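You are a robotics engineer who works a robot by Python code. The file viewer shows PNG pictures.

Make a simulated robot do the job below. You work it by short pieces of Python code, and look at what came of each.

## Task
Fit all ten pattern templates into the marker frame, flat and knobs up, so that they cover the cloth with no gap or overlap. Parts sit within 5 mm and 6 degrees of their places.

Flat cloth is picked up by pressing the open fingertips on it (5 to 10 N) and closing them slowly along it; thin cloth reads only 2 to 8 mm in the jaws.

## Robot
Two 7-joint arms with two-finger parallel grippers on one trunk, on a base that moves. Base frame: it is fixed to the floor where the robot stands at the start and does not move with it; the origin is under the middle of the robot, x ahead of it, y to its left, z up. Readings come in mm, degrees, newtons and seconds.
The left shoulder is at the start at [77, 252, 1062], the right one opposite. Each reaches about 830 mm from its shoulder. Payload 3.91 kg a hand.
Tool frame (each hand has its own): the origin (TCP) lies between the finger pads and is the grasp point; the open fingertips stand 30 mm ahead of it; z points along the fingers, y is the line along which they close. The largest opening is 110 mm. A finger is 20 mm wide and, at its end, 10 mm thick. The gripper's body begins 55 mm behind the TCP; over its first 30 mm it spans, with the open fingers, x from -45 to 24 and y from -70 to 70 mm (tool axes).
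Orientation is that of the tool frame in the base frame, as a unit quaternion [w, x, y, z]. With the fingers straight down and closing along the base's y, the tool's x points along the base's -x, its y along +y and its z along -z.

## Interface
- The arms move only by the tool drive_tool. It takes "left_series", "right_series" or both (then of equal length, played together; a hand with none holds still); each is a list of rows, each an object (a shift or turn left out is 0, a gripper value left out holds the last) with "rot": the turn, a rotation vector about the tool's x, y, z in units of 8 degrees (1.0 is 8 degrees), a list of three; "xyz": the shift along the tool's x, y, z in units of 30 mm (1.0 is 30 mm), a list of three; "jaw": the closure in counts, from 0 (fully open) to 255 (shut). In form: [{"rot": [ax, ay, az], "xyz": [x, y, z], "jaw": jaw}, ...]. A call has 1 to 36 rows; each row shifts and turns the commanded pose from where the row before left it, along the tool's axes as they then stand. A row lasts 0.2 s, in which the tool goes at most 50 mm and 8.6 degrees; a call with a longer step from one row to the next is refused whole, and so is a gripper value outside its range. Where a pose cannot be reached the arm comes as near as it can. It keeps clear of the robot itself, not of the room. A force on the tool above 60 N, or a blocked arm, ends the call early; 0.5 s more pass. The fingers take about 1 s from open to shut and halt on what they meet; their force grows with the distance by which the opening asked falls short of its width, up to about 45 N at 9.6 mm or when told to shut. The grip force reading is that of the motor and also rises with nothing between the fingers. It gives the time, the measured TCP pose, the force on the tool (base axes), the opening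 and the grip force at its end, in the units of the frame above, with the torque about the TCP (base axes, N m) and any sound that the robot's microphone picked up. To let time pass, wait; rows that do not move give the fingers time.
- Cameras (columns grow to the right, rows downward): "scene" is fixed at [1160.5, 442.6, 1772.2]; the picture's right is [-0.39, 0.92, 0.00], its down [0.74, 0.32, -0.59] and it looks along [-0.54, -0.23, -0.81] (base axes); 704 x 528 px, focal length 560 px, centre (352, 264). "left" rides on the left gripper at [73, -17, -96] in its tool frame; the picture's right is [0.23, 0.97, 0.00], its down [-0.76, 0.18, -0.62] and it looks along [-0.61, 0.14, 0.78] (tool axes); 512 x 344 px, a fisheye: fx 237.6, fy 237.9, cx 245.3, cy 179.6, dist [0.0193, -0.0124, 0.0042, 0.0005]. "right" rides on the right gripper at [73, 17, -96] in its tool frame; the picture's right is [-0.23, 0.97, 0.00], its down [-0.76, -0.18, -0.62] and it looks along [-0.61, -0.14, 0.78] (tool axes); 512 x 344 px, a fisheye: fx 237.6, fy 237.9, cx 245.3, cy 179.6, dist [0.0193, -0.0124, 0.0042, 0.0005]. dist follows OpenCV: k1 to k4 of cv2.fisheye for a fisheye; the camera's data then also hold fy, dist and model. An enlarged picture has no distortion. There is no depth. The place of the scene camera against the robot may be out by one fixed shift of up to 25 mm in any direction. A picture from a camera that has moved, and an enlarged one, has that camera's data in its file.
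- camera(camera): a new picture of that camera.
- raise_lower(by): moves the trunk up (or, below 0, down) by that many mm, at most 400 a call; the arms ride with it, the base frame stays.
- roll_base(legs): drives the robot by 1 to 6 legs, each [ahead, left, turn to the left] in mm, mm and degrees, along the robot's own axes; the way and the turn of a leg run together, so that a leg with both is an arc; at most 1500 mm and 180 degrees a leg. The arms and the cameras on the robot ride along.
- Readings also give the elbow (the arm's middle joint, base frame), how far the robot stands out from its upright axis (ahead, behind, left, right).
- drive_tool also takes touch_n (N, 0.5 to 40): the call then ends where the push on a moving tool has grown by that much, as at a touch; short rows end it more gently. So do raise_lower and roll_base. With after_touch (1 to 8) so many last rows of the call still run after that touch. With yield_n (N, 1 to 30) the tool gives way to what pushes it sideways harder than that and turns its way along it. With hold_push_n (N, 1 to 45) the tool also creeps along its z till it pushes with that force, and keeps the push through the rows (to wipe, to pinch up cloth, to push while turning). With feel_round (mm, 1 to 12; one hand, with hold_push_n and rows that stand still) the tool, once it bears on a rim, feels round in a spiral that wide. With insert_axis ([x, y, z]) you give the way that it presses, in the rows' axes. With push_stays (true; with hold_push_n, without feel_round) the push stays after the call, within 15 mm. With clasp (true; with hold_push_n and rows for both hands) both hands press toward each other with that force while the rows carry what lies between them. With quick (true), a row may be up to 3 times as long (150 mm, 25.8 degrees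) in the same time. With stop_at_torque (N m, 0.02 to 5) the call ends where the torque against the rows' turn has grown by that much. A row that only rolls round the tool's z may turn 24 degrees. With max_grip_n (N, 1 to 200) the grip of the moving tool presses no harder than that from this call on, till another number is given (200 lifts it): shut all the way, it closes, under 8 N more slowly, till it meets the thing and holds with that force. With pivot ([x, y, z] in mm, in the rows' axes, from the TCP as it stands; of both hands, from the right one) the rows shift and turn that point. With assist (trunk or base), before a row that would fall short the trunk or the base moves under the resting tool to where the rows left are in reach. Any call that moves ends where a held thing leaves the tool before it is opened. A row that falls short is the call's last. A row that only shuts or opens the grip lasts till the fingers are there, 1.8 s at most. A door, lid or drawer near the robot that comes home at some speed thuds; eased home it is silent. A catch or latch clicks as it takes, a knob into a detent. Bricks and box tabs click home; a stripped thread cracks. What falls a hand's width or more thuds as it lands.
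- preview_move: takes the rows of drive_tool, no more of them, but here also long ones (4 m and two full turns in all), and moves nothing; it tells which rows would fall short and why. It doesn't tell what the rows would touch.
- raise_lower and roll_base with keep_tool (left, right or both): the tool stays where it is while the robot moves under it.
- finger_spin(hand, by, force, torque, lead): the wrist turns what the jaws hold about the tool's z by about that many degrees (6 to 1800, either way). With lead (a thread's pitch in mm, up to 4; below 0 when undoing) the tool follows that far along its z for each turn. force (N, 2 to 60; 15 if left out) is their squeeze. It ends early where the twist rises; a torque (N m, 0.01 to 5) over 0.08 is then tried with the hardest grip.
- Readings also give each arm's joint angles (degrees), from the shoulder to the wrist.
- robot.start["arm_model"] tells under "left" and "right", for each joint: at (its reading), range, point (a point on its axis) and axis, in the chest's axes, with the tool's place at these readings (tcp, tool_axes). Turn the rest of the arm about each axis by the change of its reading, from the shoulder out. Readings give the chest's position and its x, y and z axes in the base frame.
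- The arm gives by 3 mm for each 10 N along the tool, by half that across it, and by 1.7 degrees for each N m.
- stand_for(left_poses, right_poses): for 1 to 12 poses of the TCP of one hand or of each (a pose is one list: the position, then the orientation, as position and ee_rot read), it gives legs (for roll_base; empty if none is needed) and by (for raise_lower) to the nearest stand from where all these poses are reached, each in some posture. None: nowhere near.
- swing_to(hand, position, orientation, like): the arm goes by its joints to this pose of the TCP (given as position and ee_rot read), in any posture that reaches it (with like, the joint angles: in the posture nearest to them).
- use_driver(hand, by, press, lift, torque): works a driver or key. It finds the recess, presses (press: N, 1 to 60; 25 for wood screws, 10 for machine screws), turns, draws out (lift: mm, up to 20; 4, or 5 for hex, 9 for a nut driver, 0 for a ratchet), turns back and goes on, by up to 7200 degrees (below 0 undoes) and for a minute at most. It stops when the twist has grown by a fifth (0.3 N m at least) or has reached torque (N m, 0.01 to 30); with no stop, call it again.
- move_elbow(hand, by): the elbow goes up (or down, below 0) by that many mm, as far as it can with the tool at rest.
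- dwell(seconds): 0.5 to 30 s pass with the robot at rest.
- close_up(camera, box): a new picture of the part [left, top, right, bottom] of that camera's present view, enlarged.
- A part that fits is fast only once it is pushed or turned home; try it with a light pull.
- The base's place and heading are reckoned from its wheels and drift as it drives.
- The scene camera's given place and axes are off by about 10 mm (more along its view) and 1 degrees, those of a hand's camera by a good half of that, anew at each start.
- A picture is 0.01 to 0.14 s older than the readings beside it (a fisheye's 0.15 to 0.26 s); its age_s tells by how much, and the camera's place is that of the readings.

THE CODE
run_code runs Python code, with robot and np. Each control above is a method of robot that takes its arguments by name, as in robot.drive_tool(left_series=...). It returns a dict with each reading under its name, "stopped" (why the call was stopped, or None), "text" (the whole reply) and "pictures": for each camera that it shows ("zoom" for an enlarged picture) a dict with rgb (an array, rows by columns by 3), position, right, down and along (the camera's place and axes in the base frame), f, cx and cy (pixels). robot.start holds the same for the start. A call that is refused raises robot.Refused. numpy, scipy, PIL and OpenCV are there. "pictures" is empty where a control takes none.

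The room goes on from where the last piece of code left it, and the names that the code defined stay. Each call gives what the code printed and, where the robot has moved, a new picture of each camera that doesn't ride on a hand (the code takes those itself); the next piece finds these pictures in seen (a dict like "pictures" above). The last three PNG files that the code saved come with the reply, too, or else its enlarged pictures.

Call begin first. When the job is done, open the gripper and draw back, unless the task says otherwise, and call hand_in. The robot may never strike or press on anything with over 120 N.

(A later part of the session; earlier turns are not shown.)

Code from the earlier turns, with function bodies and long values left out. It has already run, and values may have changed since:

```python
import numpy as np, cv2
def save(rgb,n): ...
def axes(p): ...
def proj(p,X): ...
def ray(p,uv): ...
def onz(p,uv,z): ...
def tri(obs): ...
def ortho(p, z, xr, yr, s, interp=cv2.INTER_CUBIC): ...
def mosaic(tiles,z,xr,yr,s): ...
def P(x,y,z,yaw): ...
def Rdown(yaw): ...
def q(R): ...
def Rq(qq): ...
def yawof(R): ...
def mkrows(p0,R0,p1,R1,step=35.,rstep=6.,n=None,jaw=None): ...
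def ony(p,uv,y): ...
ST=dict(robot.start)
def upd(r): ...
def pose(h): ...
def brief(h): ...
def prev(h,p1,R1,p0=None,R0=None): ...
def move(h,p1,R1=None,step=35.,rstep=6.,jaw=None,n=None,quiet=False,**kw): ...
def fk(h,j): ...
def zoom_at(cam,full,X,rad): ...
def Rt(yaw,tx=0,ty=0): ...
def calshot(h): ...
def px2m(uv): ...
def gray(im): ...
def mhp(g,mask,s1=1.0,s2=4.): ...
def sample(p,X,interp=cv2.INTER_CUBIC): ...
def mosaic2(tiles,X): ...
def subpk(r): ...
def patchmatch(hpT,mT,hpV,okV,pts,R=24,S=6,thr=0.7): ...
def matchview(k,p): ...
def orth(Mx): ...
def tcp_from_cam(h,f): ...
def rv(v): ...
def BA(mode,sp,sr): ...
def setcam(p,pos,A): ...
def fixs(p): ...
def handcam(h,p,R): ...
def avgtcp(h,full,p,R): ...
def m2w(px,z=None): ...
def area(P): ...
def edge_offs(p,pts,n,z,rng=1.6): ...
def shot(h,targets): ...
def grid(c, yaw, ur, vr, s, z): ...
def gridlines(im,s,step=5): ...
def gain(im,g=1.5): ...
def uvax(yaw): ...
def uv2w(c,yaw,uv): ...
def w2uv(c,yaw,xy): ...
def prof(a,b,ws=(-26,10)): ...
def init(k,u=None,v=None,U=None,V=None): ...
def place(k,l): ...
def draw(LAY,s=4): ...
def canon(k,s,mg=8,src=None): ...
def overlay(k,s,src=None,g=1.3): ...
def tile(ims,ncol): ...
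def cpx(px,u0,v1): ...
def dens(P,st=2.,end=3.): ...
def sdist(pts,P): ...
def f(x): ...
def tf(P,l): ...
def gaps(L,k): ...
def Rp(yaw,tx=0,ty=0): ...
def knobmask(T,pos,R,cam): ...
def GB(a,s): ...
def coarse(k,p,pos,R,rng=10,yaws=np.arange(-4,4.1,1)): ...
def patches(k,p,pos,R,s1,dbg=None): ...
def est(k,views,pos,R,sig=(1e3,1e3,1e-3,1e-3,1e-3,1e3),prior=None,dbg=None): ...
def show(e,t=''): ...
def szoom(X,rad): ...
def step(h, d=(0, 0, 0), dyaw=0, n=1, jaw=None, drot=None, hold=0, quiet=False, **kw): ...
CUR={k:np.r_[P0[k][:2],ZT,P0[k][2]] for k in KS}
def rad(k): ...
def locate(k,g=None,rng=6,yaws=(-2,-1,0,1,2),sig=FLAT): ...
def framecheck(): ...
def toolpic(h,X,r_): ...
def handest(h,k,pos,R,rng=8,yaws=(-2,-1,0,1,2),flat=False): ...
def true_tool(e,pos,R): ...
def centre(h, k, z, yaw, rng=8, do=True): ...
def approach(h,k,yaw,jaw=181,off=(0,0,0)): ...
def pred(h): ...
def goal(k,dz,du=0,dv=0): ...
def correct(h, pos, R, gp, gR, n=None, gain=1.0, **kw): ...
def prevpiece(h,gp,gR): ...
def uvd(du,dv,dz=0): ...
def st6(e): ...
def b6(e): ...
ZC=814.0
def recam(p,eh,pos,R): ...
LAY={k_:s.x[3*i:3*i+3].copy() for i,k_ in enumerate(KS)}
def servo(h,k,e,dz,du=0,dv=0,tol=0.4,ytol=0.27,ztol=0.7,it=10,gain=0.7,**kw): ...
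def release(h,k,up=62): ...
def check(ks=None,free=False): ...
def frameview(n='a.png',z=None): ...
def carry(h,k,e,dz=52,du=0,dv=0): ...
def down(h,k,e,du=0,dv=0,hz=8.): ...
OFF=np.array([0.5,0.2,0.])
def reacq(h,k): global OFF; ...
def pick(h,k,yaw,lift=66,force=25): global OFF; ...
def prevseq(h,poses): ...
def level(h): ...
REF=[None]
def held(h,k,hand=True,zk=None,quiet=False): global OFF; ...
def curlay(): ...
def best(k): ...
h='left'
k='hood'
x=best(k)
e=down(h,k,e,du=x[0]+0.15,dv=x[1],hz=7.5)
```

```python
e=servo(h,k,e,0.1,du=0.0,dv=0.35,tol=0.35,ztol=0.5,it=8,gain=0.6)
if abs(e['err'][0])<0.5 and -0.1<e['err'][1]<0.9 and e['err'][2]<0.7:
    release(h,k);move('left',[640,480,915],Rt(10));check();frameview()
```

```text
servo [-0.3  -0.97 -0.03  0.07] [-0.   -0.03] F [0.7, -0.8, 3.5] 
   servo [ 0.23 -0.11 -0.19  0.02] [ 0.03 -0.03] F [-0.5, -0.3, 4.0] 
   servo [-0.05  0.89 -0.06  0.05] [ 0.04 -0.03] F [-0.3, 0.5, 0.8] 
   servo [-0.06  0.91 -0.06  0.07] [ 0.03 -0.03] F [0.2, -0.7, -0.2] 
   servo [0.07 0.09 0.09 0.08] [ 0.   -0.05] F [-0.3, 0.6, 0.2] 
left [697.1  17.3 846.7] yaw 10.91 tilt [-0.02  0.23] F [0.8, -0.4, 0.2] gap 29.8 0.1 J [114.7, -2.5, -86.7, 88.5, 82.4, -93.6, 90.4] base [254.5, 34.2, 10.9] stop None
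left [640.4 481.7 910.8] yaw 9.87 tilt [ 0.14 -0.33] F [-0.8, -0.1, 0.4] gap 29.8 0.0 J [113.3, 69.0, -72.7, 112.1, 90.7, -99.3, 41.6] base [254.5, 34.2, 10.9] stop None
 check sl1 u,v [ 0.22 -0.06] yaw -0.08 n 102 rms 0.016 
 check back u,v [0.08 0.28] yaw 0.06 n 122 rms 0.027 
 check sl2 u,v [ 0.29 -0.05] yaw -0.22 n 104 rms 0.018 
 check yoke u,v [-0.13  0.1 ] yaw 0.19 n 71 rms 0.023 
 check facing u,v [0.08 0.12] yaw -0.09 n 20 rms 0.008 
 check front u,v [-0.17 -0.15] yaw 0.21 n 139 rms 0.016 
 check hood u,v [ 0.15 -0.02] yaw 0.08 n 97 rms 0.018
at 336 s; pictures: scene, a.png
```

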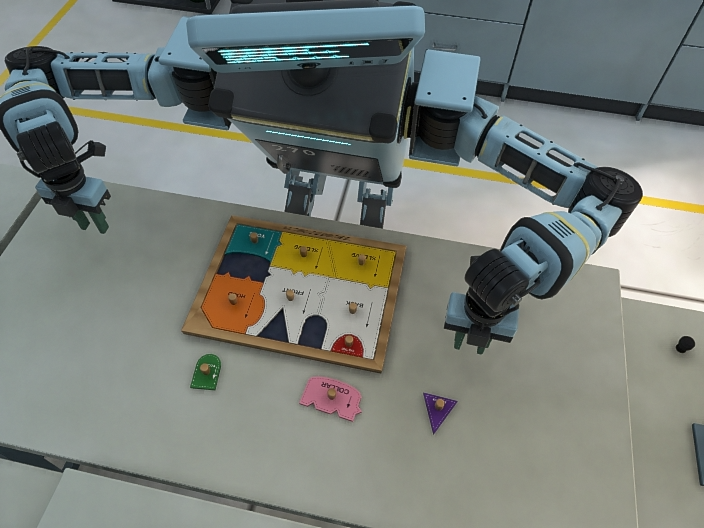

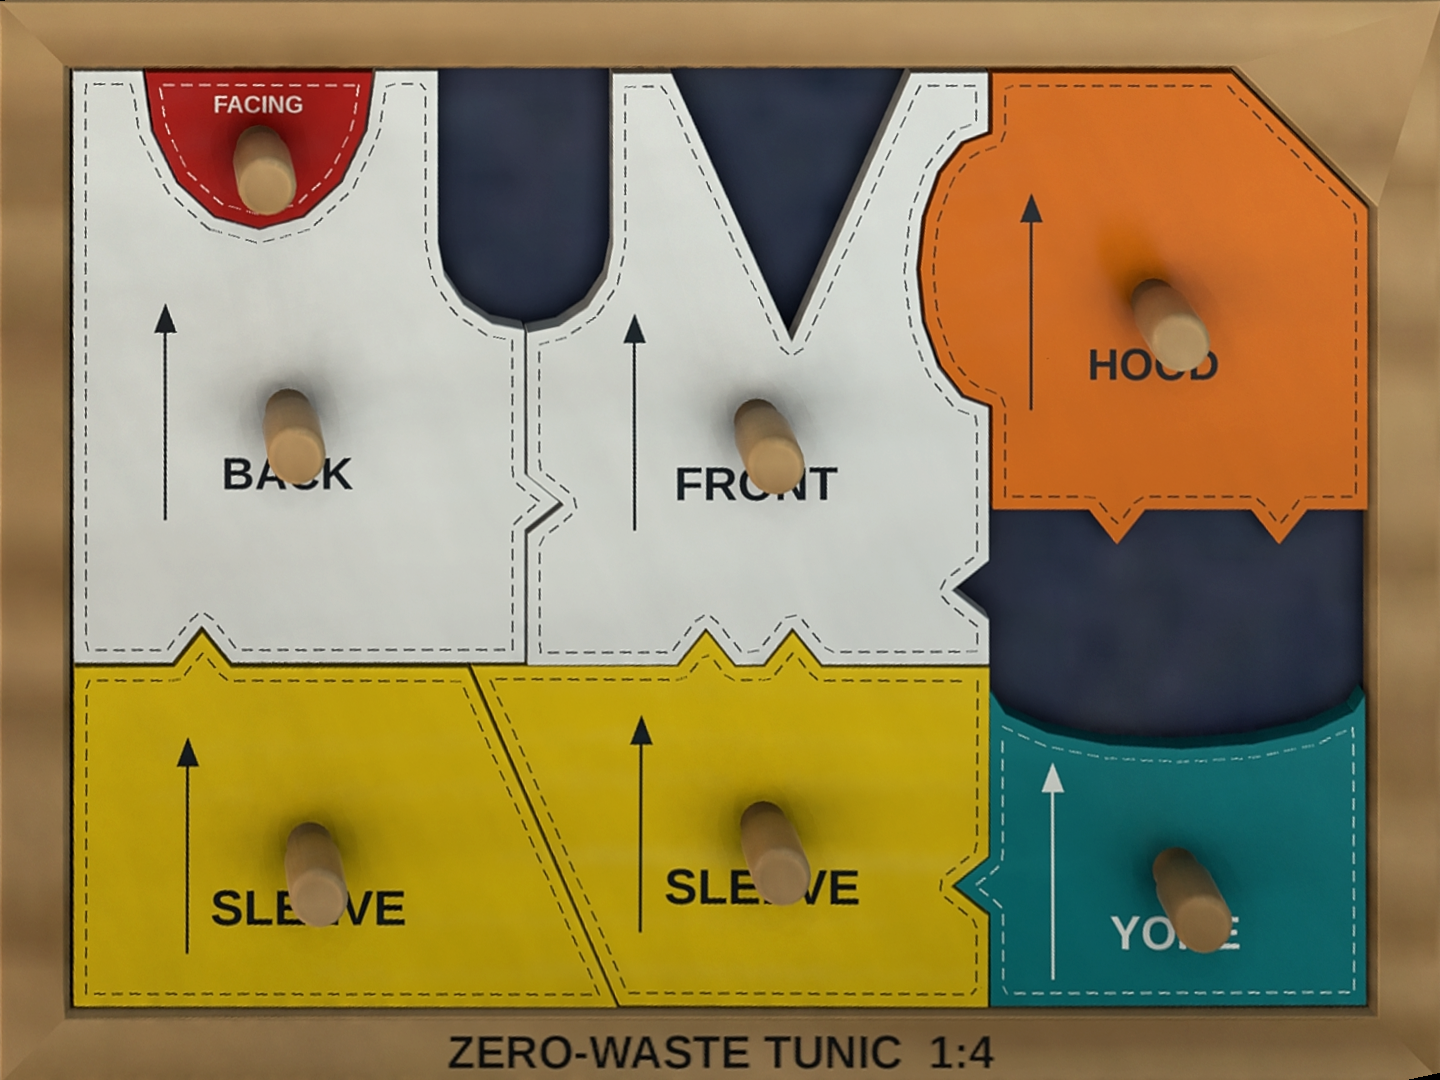

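```python
h='left';k='collar';e=pick(h,k,12);e=carry(h,k,e,dz=50)
correct(h,e['pos'],e['R'],*goal(k,14),n=5,touch_n=5,hold=2);e=held(h,k)
REF[0]='yoke';e=held(h,k)
save(e['pic']['rgb'],'a.png');save(e['hp']['rgb'],'b.png')
```

```text
left [794.9 281.1 901.8] yaw 11.82 tilt [-0.47  0.07] F [-0.5, 1.2, -0.5] gap 31.7 0.1 J [118.1, 26.7, -79.1, 83.4, 85.6, -99.1, 56.9] base [254.5, 34.2, 10.9] stop None
left [795.5 281.8 872.5] yaw 12.29 tilt [-0.58  0.05] F [0.0, 0.0, -0.8] gap 31.7 0.0 J [115.3, 27.1, -79.9, 83.8, 83.4, -96.6, 57.1] base [254.5, 34.2, 10.9] stop None
 scene check (np.float32(0.46), 53, array([-0.01,  0.01, -0.  ]))
 centre: score 0.72 n 47 tool [796.54 281.29 872.75] read-true [-1.32  0.82 -0.59] d [ 0.54 -0.73 -4.75] dr [-0.07 -0.44 -0.29]
 centre: score 0.72 n 47 tool [796.54 281.29 872.75] read-true [-1.32  0.83 -0.59] d [ 0.55 -0.73 -4.75] dr [-0.07 -0.43 -0.29]
left [797.  280.9 867.6] yaw 11.82 tilt [0.08 0.35] F [0.1, 0.3, 0.4] gap 31.7 0.1 J [114.9, 27.0, -80.1, 84.0, 82.6, -96.0, 56.8] base [254.5, 34.2, 10.9] stop None
 centre: score 0.58 n 39 tool [796.39 280.18 839.24] read-true [-0.69  1.42 -2.06] d [ 0.69  0.38 -0.94] dr [0.18 0.19 0.22]
 centre: score 0.69 n 40 tool [797.09 280.73 837.41] read-true [ 0.58  1.07 -0.22] d [-0.01 -0.17  0.89] dr [0.16 0.19 0.21]
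 centre: score 0.68 n 39 tool [797.39 280.58 837.6 ] read-true [ 0.21  1.01 -0.25] d [-0.3  -0.02  0.7 ] dr [0.16 0.22 0.24]
left [795.9 282.  838.7] yaw 11.71 tilt [ 0.13 -0.1 ] F [0.1, -1.1, 0.1] gap 14.7 22.7 J [112.0, 27.2, -80.7, 83.9, 80.5, -93.3, 56.3] base [254.5, 34.2, 10.9] stop None
 in-hand [ 0.36 -0.23 34.51] n 46
  in-hand [ 0.35 -0.24 34.5 ] change [-0.01 -0.   -0.01] [-0.01 -0.01  0.  ] n 47
  held err u,v,z,yaw [-245.    238.3    55.7    -6.45] tilt [-0.04 -0.03] n 44 rms 0.013 sdz 0.30 scene-hand [ 0.42  0.9  -0.65] sc 0.33
left [612.4  -6.6 897.2] yaw 18.53 tilt [ 0.13 -0.09] F [-0.5, 0.2, -0.7] gap 14.7 22.2 J [116.4, -5.1, -81.3, 102.6, 86.2, -100.3, 114.3] base [254.5, 34.2, 10.9] stop None
  in-hand [ 0.35 -0.23 34.5 ] change [0.   0.01 0.01] [ 0.01  0.   -0.  ] n 47
  held err u,v,z,yaw [-0.12  1.4  48.73  0.19] tilt [ 0.15 -0.23] n 51 rms 0.013 sdz 0.30 scene-hand [-0.34  0.5  -0.03] sc 0.49
left [611.1  -8.  863.5] yaw 18.42 tilt [ 0.13 -0.09] F [-0.1, -0.4, -0.9] gap 14.7 22.8 J [114.8, -4.7, -85.1, 103.1, 83.8, -97.0, 114.4] base [254.5, 34.2, 10.9] stop None
  in-hand [ 0.35 -0.22 34.48] change [ 0.    0.   -0.02] [0.01 0.01 0.01] n 47
  held err u,v,z,yaw [-0.05 -0.81 15.37  0.11] tilt [ 0.17 -0.14] n 51 rms 0.013 sdz 0.31 scene-hand [-1.    0.3   0.05] sc 0.52
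  held2 err [-0.05 -0.82 15.35  0.11] tilt [ 0.19 -0.14] n 96 63 rms 0.017 0.017 sd [0.01 0.01 0.02] [0.02 0.02 0.05] dp [-0.03 -0.01  0.06] inh [ 0.39 -0.23 34.43]
at 354 s; pictures: scene, a.png, b.png
```

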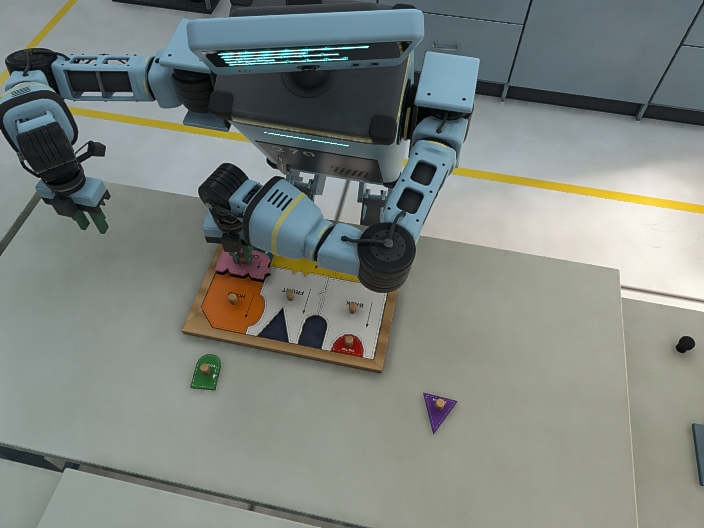

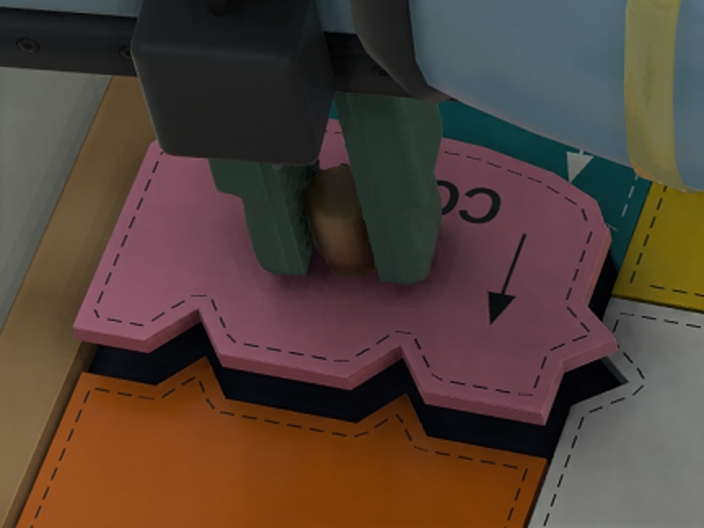

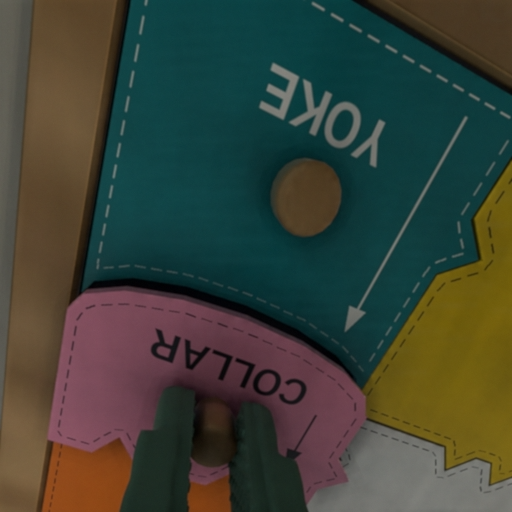

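```python
x=best(k)
e=down(h,k,e,du=x[0]+0.1,dv=x[1],hz=7.2)
save(e['pic']['rgb'],'a.png');save(e['hp']['rgb'],'b.png')
```

```text
best collar [-0.04  0.03  0.08] gaps [0.31 0.87 1.14]
  held2 err [-0.3  -0.12  8.   -0.22] tilt [-0.01  0.21] n 97 62 rms 0.023 0.017 sd [0.01 0.01 0.02] [0.02 0.02 0.05] dp [ 0.01  0.07 -0.02] inh [ 0.36 -0.17 34.45]
   None
left [612.3  -6.3 848.8] yaw 18.06 tilt [ 0.24 -0.08] F [-0.9, -0.1, 0.5] gap 14.7 22.1 J [113.4, -4.4, -86.6, 103.0, 81.9, -95.8, 113.6] base [254.5, 34.2, 10.9] stop None
  held2 err [ 0.1   0.79  0.03 -0.22] tilt [0.02 0.02] n 96 63 rms 0.013 0.017 sd [0.01 0.01 0.02] [0.02 0.02 0.05] dp [ 0.02 -0.03 -0.05] inh [ 0.34 -0.2  34.5 ]
at 358 s; pictures: scene, a.png, b.png
```

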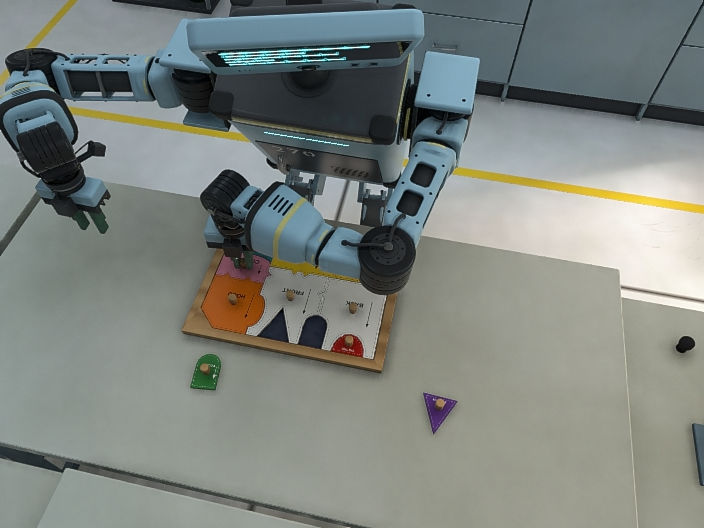

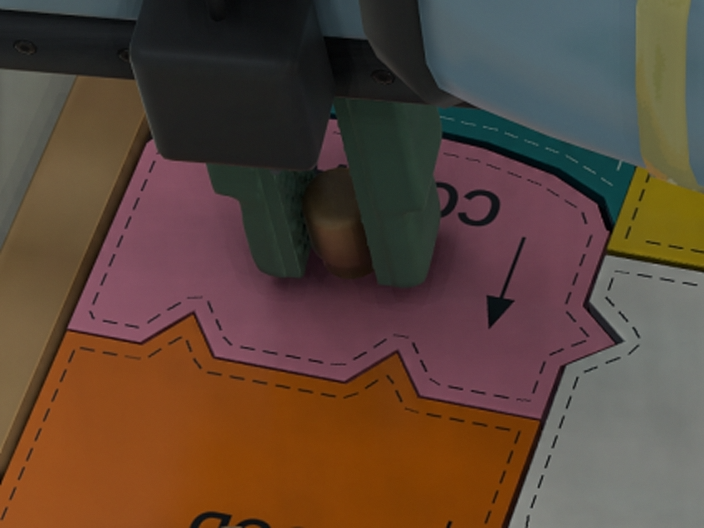

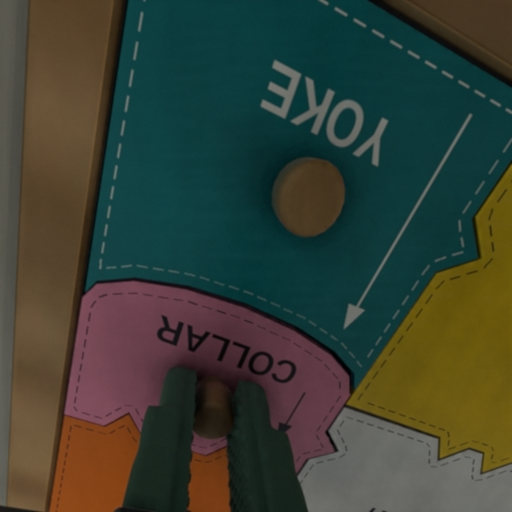

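```python
e=servo(h,k,e,0.15,du=0.0,dv=0.1,tol=0.45,ytol=0.35,ztol=0.5,it=4,gain=0.6)
if e['err'][2]<0.7:
    release(h,k);REF[0]=None
    move('left',[700,400,915],Rt(-50));check()
    print(prevseq('left',[([738,468,900],-150),([738,468,836],-150),([738,468,905],-150),([730,350,905],-60),([719,123,900],33),([719,123,846],33)]))
    frameview()
```

```text
servo [-0.01  0.54  0.62 -0.2 ] [0.01 0.11] F [-0.7, 0.5, 0.7] 
left [610.5  -7.  848.5] yaw 18.06 tilt [ 0.26 -0.19] F [-0.3, -0.8, 0.7] gap 30.1 0.0 J [113.4, -4.4, -86.6, 103.2, 81.9, -95.8, 113.8] base [254.5, 34.2, 10.9] stop None
left [698.6 402.4 913.3] yaw -50.06 tilt [-0.09 -0.46] F [0.6, 0.9, -0.7] gap 30.1 0.1 J [116.8, 53.1, -75.8, 106.0, 89.9, -100.1, -8.5] base [254.5, 34.2, 10.9] stop None
 check sl1 u,v [ 0.22 -0.06] yaw -0.08 n 102 rms 0.015 
 check back u,v [0.08 0.28] yaw 0.06 n 122 rms 0.027 
 check sl2 u,v [ 0.29 -0.05] yaw -0.22 n 104 rms 0.019 
 check yoke u,v [-0.12  0.08] yaw 0.16 n 71 rms 0.023 
 check facing u,v [0.08 0.12] yaw -0.09 n 20 rms 0.008 
 check front u,v [-0.41  0.15] yaw 0.32 n 139 rms 0.017 
 check hood u,v [0.25 0.62] yaw -0.15 n 97 rms 0.018 
 check collar u,v [ 0.17 -0.15] yaw -0.18 n 62 rms 0.014 
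(12, 'every row is in reach')
at 365 s; pictures: scene, a.png
```

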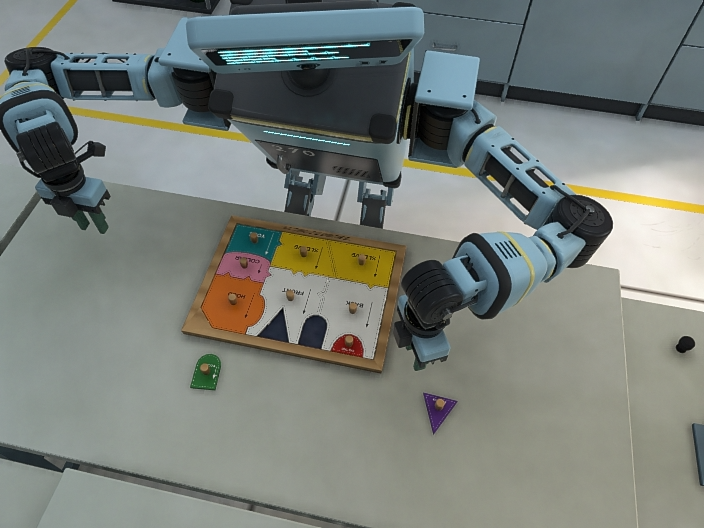

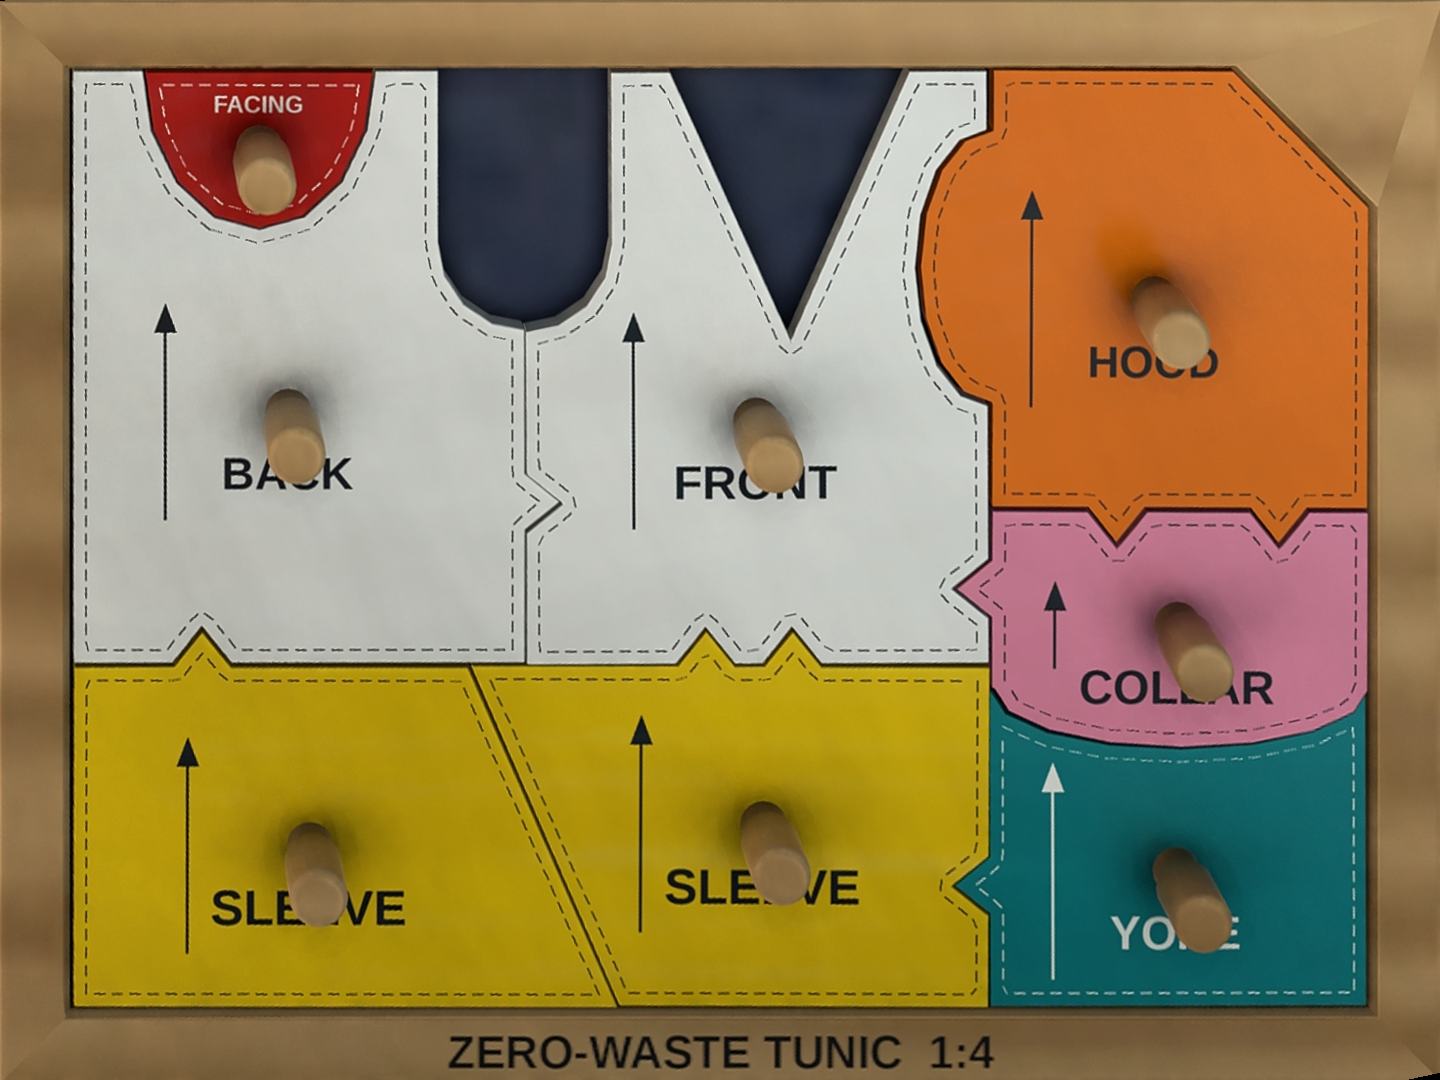

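```python
h='left';k='gusset'
e=pick(h,k,-150)
level(h)
pos,R=pred(h);pos=pos+OFF
mid=np.array([730,330,866.]);correct(h,pos,R,mid,Rp(CUR[k][3]+95))
pos,R=pred(h);pos=pos+OFF;gp,gR=goal(k,50);print(prevpiece(h,gp-OFF,gR))
correct(h,pos,R,gp,gR);e=held(h,k)
save(e['pic']['rgb'],'a.png');save(toolpic(h,e['pos']-OFF,60)[0]['rgb'],'b.png')
```

```text
left [738.  466.1 901.5] yaw -150.09 tilt [ 0.36 -0.02] F [-0.8, -0.8, -0.1] gap 32.4 0.1 J [114.8, 52.7, -75.2, 92.1, 85.6, -98.9, -122.6] base [254.5, 34.2, 10.9] stop None
left [737.7 466.5 874.1] yaw -149.84 tilt [0.55 0.15] F [-0.8, -0.3, -0.1] gap 32.4 0.1 J [112.7, 53.0, -77.2, 92.2, 84.3, -95.3, -122.5] base [254.5, 34.2, 10.9] stop None
 scene check (np.float32(0.62), 25, array([-0.  , -0.01,  0.  ]))
 centre: score 0.74 n 27 tool [738.09 465.38 873.27] read-true [-0.99  0.58  0.64] d [-0.37  2.85 -5.27] dr [-0.15  0.41 -0.17]
 centre: score 0.74 n 27 tool [738.09 465.38 873.26] read-true [-0.99  0.58  0.65] d [-0.36  2.85 -5.26] dr [-0.15  0.41 -0.17]
left [737.5 470.2 869.2] yaw -149.73 tilt [-0.08 -0.14] F [0.1, 0.1, -0.4] gap 32.4 0.2 J [112.2, 53.0, -77.2, 91.4, 84.3, -95.0, -123.3] base [254.5, 34.2, 10.9] stop None
 centre: score 0.47 n 21 tool [739.08 468.49 837.46] read-true [-1.19  0.53  0.7 ] d [-1.36 -0.26  0.84] dr [ 0.06 -0.07 -0.18]
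 centre: score 0.46 n 22 tool [738.08 468.28 838.2 ] read-true [-1.19  0.57  0.82] d [-0.36 -0.05  0.1 ] dr [ 0.12 -0.03 -0.13]
left [736.2 469.  838.7] yaw -149.73 tilt [-0.08 -0.14] F [0.5, -0.3, 0.4] gap 14.3 23.0 J [109.1, 52.9, -77.8, 91.2, 82.4, -92.0, -123.5] base [254.5, 34.2, 10.9] stop None
 in-hand [-0.17 -0.39 34.14] n 21
  held err u,v,z,yaw [-334.23   85.04   57.34  177.18] tilt [ 0.02 -0.09] n 16 rms 0.012 sdz 0.50 scene-hand [ 0.81 -0.13  0.  ] sc 0.36
left [728.4 330.6 899.7] yaw -55.28 tilt [0.26 0.25] F [0.4, -0.5, -0.6] gap 14.3 22.6 J [115.4, 41.3, -76.2, 102.2, 86.6, -100.1, -6.3] base [254.5, 34.2, 10.9] stop None
every row is in reach
left [719.4 126.1 898.6] yaw 33.24 tilt [ 0.18 -0.19] F [-0.1, 0.2, 0.7] gap 14.3 23.4 J [115.5, 13.2, -77.7, 96.8, 84.6, -101.2, 104.6] base [254.5, 34.2, 10.9] stop None
  held err u,v,z,yaw [-1.99  1.54 50.44 -0.03] tilt [-0.11  0.19] n 18 rms 0.015 sdz 0.46 scene-hand [-0.18 -0.46  0.11] sc 0.46
at 385 s; pictures: scene, a.png, b.png
```

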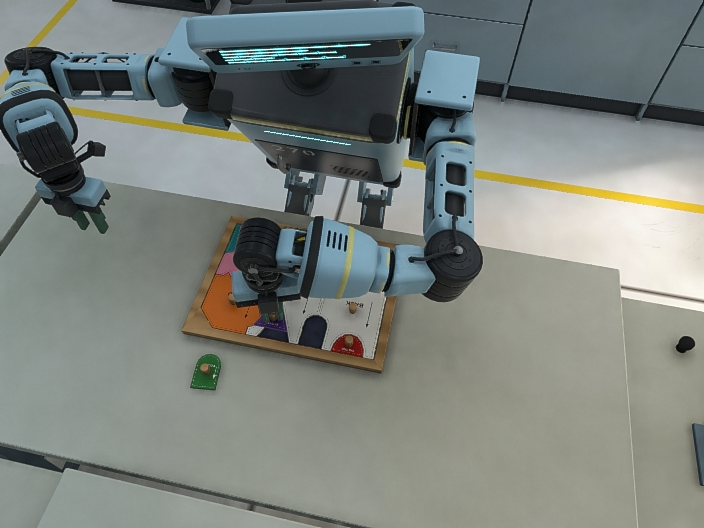

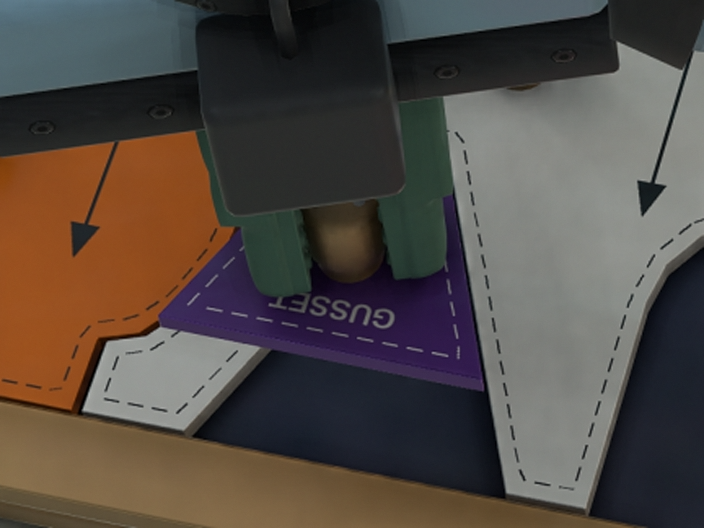

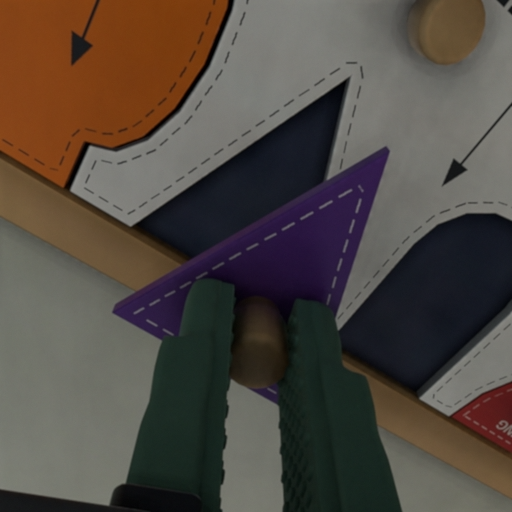

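```python
x=best(k)
correct(h,e['pos'],e['R'],*goal(k,14,x[0],x[1]),n=5,touch_n=5,hold=2);e=held(h,k)
REF[0]='front';e=held(h,k)
e=down(h,k,e,du=x[0],dv=x[1]+0.15,hz=7.2)
save(e['pic']['rgb'],'a.png');save(e['hp']['rgb'],'b.png')
```

```text
best gusset [-0.82  0.05  0.17] gaps [0.95 0.97 1.04]
left [717.8 122.2 862.9] yaw 33.25 tilt [-0.26 -0.32] F [-0.1, 0.1, -0.8] gap 14.3 22.6 J [112.5, 13.2, -80.7, 96.9, 81.8, -98.0, 104.5] base [254.5, 34.2, 10.9] stop None
  held err u,v,z,yaw [ 0.64 -2.03 13.41  0.08] tilt [0.29 0.23] n 18 rms 0.013 sdz 0.46 scene-hand [-0.69  0.1   0.  ] sc 0.40
  held2 err [ 0.63 -2.03 13.42  0.04] tilt [0.27 0.15] n 40 84 rms 0.030 0.020 sd [0.02 0.02 0.04] [0.02 0.02 0.04] dp [ 0.09  0.18 -0.35] inh [-0.34 -0.29 34.49]
  held2 err [-0.75  0.67  9.32  0.01] tilt [-0.18 -0.05] n 40 89 rms 0.021 0.020 sd [0.02 0.02 0.04] [0.02 0.02 0.04] dp [-0.02 -0.13  0.35] inh [-0.25 -0.39 34.15]
   None
   servo [-1.81  0.52  7.4   0.01] [-0.16 -0.04] F [0.4, 0.7, -1.2] 
   servo [-0.83  0.72  7.3   0.04] [-0.17 -0.05] F [0.4, -0.6, -0.2] 
   servo [-0.81  0.71  6.24  0.02] [-0.17 -0.05] F [-0.3, 0.7, 0.2] 
   servo [-0.62 -0.23  7.24  0.01] [-0.18 -0.05] F [0.2, -0.4, -0.8] 
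   servo [-1.64 -0.25  7.55  0.01] [-0.18 -0.06] F [-0.7, -0.7, -0.2] 
   servo [-0.19 -0.27  7.07  0.13] [-0.15 -0.04] F [0.1, -0.4, 0.1] 
   servo [-0.55 -0.28  7.08 -0.01] [-0.17 -0.05] F [0.6, -0.5, -0.7] 
   servo [-0.55 -0.27  7.1  -0.02] [-0.18 -0.06] F [-0.2, -0.8, 0.1] 
   servo [-0.72  0.7   7.07 -0.02] [-0.16 -0.05] F [0.1, -0.1, -0.3] 
   servo [-0.73  0.69  7.07 -0.02] [-0.18 -0.06] F [-0.1, -0.4, 0.5] 
left [719.1 125.4 847.9] yaw 32.99 tilt [0.22 0.07] F [0.3, 0.1, -0.1] gap 14.3 23.1 J [111.3, 13.5, -81.5, 96.9, 80.0, -97.1, 104.0] base [254.5, 34.2, 10.9] stop None
  held2 err [-1.45  0.2  -0.03  0.02] tilt [-0.13 -0.05] n 41 91 rms 0.032 0.018 sd [0.02 0.02 0.04] [0.02 0.02 0.04] dp [-0.05  0.01 -0.04] inh [-0.17 -0.33 34.11]
at 400 s; pictures: scene, a.png, b.png
```

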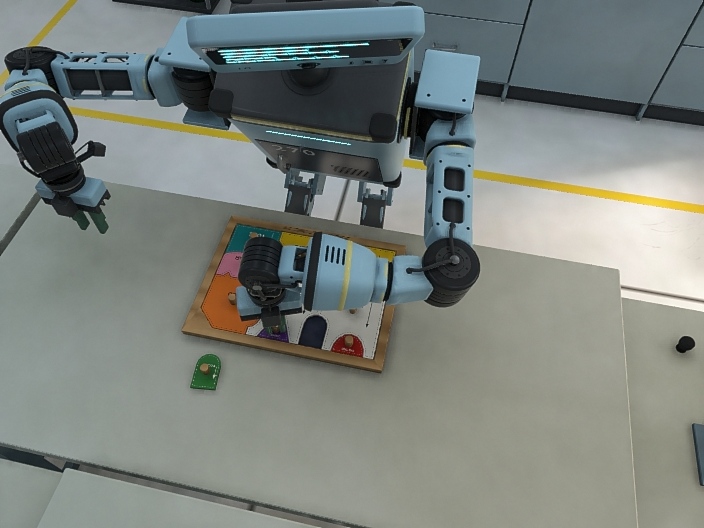

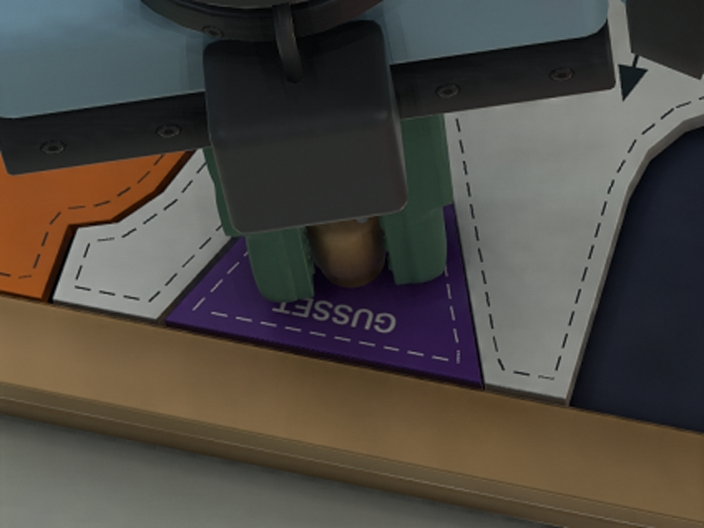

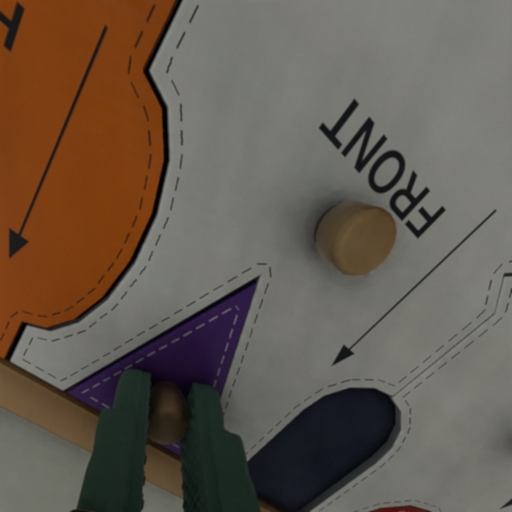

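```python
REF[0]=None
def ftop():
    l=curlay()['front'];p=tf(np.array([[-20,97.]]),l)[0]-tf(np.array([[-20,97.]]),LAY['front'])[0];return p
for i in range(6):
    check(['front']);print('  front top shift',ftop().round(2))
    if ftop()[0]>-0.05: break
    step(h,uvd(0.9 if i<2 else 0.5,-0.1,0.15 if i==0 else 0),n=2,hold=3,quiet=True);e=held(h,k,False,zk=ZC);print('  F',ST['left_wrist_force'])
    if np.linalg.norm(ST['left_wrist_force'])>5: break
save(e['pic']['rgb'],'a.png')
```

```text
check front u,v [-0.48  0.14] yaw 0.34 n 45 rms 0.021 
  front top shift [-1.06  0.02]
  held err u,v,z,yaw [-0.51  0.39  0.   -0.05] tilt [-0.17 -0.07] n 18 rms 0.015 sdz 0.02 scene-hand [-0.65  0.27  0.  ] sc 0.34
  F [-0.1, 0.7, 0.3]
 check front u,v [-0.48  0.14] yaw 0.34 n 45 rms 0.018 
  front top shift [-1.06  0.02]
  held err u,v,z,yaw [ 0.41  0.62  0.   -0.04] tilt [-0.19 -0.07] n 18 rms 0.014 sdz 0.02 scene-hand [0.41 0.24 0.  ] sc 0.33
  F [0.2, -0.2, 0.4]
 check front u,v [-0.35  0.11] yaw 0.20 n 44 rms 0.019 
  front top shift [-0.69  0.04]
  held err u,v,z,yaw [ 0.46  0.6   0.   -0.04] tilt [-0.2  -0.07] n 18 rms 0.014 sdz 0.02 scene-hand [0.28 0.14 0.  ] sc 0.32
  F [-0.8, 0.6, 0.4]
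 check front u,v [-0.32  0.1 ] yaw 0.18 n 44 rms 0.015 
  front top shift [-0.63  0.04]
  held err u,v,z,yaw [ 1.31  0.81  0.   -0.08] tilt [-0.19 -0.09] n 18 rms 0.015 sdz 0.02 scene-hand [ 0.03 -0.11  0.  ] sc 0.34
  F [0.0, 0.1, 0.1]
 check front u,v [0.   0.04] yaw -0.06 n 44 rms 0.019 
  front top shift [0.1  0.06]
at 405 s; pictures: scene, a.png
```

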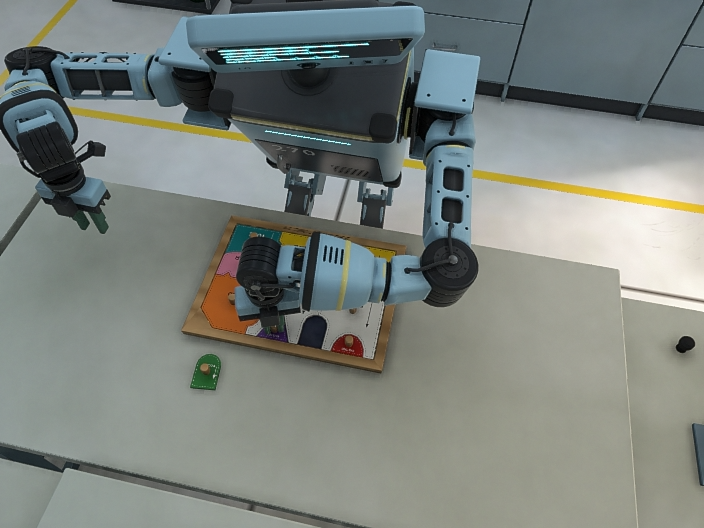

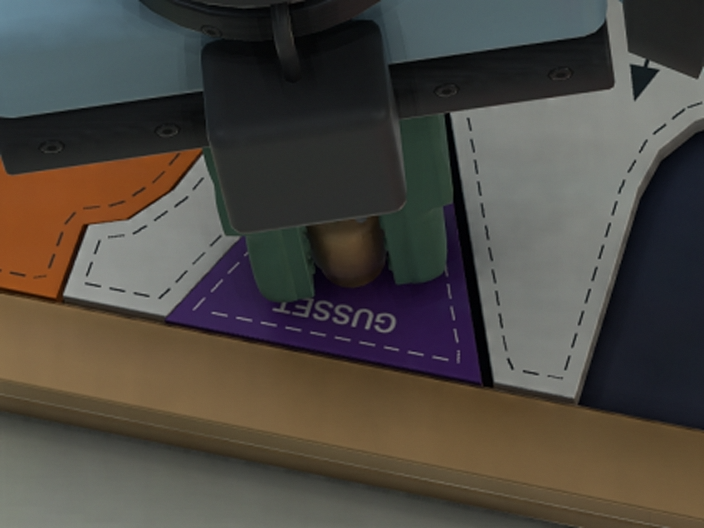

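```python
step(h,uvd(-0.9,-0.5,0),n=2,hold=3,quiet=True);e=held(h,k,False,zk=ZC);print(ST['left_wrist_force'])
release(h,k);move('left',[590,520,940],Rt(10),quiet=True);check();x=best('pocket');frameview()
```

```text
held err u,v,z,yaw [ 0.37  0.54  0.   -0.06] tilt [-0.19 -0.04] n 18 rms 0.014 sdz 0.02 scene-hand [0.56 0.22 0.  ] sc 0.35
[0.3, -0.4, 0.4]
left [719.3 124.3 848.7] yaw 32.99 tilt [0.22 0.07] F [0.1, -0.3, -0.1] gap 30.2 0.0 J [111.2, 13.2, -81.5, 96.6, 79.9, -97.1, 104.0] base [254.5, 34.2, 10.9] stop None
 check sl1 u,v [ 0.22 -0.06] yaw -0.08 n 102 rms 0.016 
 check back u,v [0.08 0.28] yaw 0.06 n 122 rms 0.027 
 check sl2 u,v [ 0.29 -0.05] yaw -0.22 n 104 rms 0.018 
 check yoke u,v [-0.12  0.08] yaw 0.16 n 71 rms 0.023 
 check facing u,v [0.08 0.12] yaw -0.10 n 20 rms 0.008 
 check front u,v [-0.    0.02] yaw -0.07 n 141 rms 0.018 
 check hood u,v [0.25 0.62] yaw -0.15 n 97 rms 0.017 
 check collar u,v [ 0.17 -0.15] yaw -0.18 n 62 rms 0.013 
 check gusset u,v [0.34 0.55] yaw -0.04 n 25 rms 0.006 
 best pocket [ 0.07 -0.01  0.01] gaps [0.74 0.97 1.13]
at 412 s; pictures: scene, a.png
```

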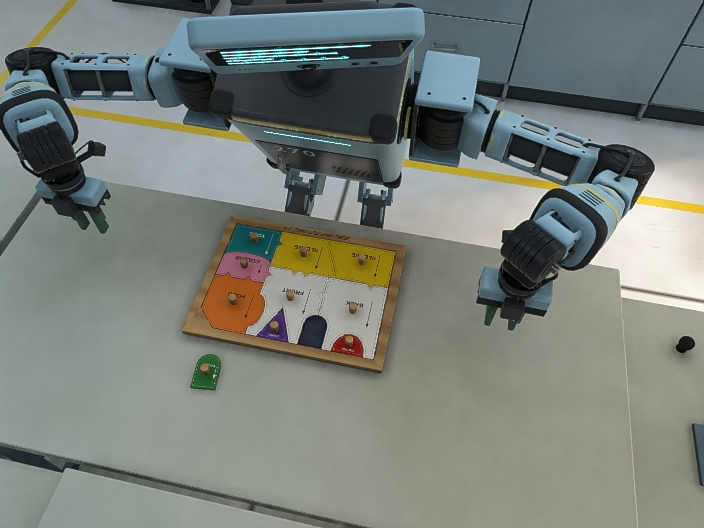

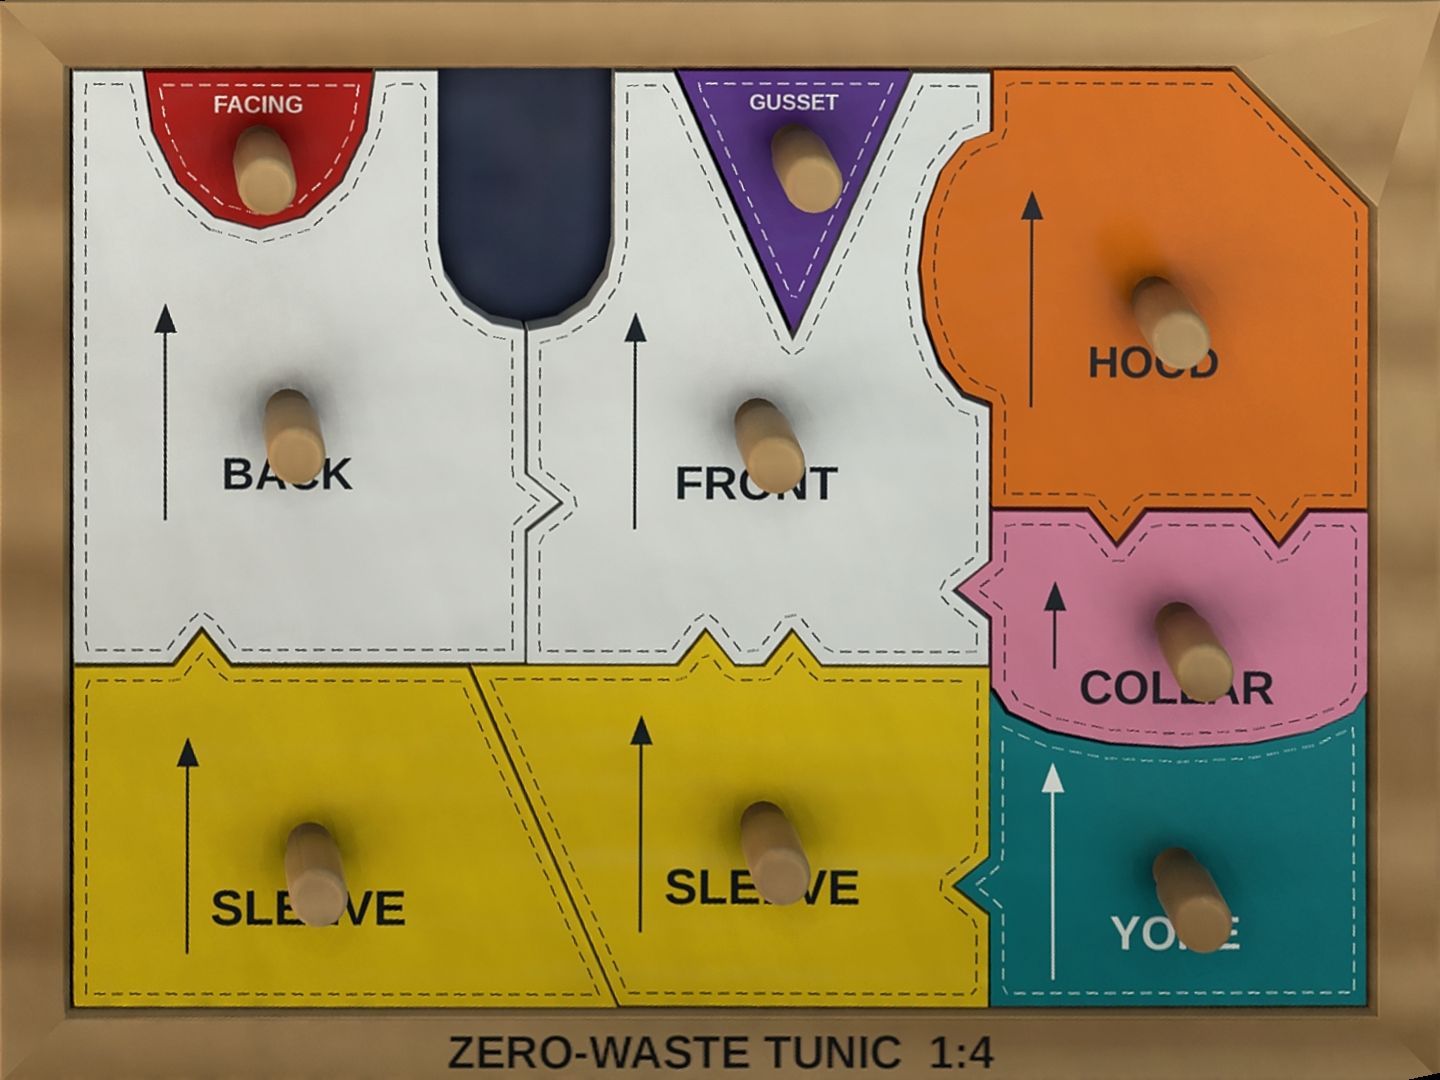

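```python
h='right';k='pocket';e=pick(h,k,33);level(h);e=held(h,k);e=carry(h,k,e,dz=50)
correct(h,e['pos'],e['R'],*goal(k,14),n=5,touch_n=5,hold=2);e=held(h,k)
REF[0]='front';e=held(h,k)
save(e['pic']['rgb'],'a.png');save(e['hp']['rgb'],'b.png')
```

```text
right [846.7  40.9 897.4] yaw 32.74 tilt [ 0.17 -0.19] F [-0.2, -0.3, 0.3] gap 31.8 0.1 J [118.4, 21.2, -79.4, 79.9, 84.6, -98.5, 36.3] base [254.5, 34.2, 10.9] stop None
right [847.9  39.9 870. ] yaw 32.63 tilt [0.22 0.06] F [-0.5, -0.2, -0.5] gap 31.8 0.0 J [116.2, 21.7, -81.3, 80.3, 83.1, -95.4, 36.1] base [254.5, 34.2, 10.9] stop None
 scene check (np.float32(0.68), 29, array([-0., -0.,  0.]))
 centre: score 0.75 n 29 tool [848.55  39.84 871.2 ] read-true [-0.77 -0.11 -0.85] d [-1.18  2.74 -3.2 ] dr [0.08 0.25 0.32]
 centre: score 0.75 n 29 tool [848.55  39.84 871.2 ] read-true [-0.77 -0.11 -0.85] d [-1.18  2.74 -3.2 ] dr [0.09 0.25 0.31]
right [846.3  42.6 868.7] yaw 33.25 tilt [-0.12 -0.4 ] F [-0.1, -0.4, 0.1] gap 31.8 0.1 J [116.0, 21.0, -81.4, 79.5, 83.2, -95.6, 35.6] base [254.5, 34.2, 10.9] stop None
 centre: score 0.61 n 30 tool [847.23  43.99 837.39] read-true [-0.6  -0.08 -0.18] d [ 0.14 -1.4   0.91] dr [ 0.35 -0.16 -0.2 ]
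 centre: score 0.58 n 30 tool [847.38  43.85 838.15] read-true [-0.92 -0.59  0.89] d [-0.01 -1.27  0.15] dr [ 0.37 -0.17 -0.17]
 centre: score 0.59 n 30 tool [847.75  42.8  838.57] read-true [ 0.04 -0.35 -0.92] d [-0.38 -0.21 -0.27] dr [ 0.3  -0.16 -0.19]
right [848.3  42.5 837.8] yaw 33.25 tilt [-0.12 -0.4 ] F [-0.6, -0.1, 1.0] gap 14.6 23.1 J [113.2, 21.1, -82.2, 79.2, 81.0, -93.2, 35.1] base [254.5, 34.2, 10.9] stop None
 in-hand [ 0.08  0.21 34.62] n 22
  held err u,v,z,yaw [178.37 121.28  56.43   6.8 ] tilt [0.04 0.08] n 22 rms 0.013 sdz 0.43 scene-hand [ 0.44 -0.11 -0.14] sc 0.47
  held err u,v,z,yaw [178.45 121.18  56.28   6.8 ] tilt [0.2  0.36] n 22 rms 0.028 sdz 0.44 scene-hand [ 0.24 -0.19 -0.25] sc 0.47
right [691.9 192.7 899.7] yaw 26.60 tilt [0.23 0.53] F [0.6, -0.6, -0.4] gap 14.6 22.7 J [118.1, 1.0, -80.6, 88.0, 85.1, -98.8, 70.7] base [254.5, 34.2, 10.9] stop None
  held err u,v,z,yaw [ 1.33 -1.29 50.72  0.13] tilt [-0.23 -0.45] n 20 rms 0.021 sdz 0.44 scene-hand [-0.4   0.8  -0.04] sc 0.46
right [692.9 194.7 862.2] yaw 26.49 tilt [-0.06 -0.25] F [-0.3, 0.2, -0.7] gap 14.6 23.1 J [115.3, 0.6, -84.0, 86.5, 82.8, -95.7, 69.7] base [254.5, 34.2, 10.9] stop None
  held err u,v,z,yaw [-0.79  0.58 13.78  0.2 ] tilt [0.05 0.25] n 20 rms 0.020 sdz 0.44 scene-hand [ 0.1   0.09 -0.01] sc 0.43
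  held2 err [-0.83  0.74 14.13  0.25] tilt [0.07 0.3 ] n 42 91 rms 0.034 0.019 sd [0.02 0.02 0.04] [0.02 0.02 0.05] dp [ 0.08  0.1  -0.23] inh [-0.04  0.27 34.85]
at 429 s; pictures: scene, a.png, b.png
```

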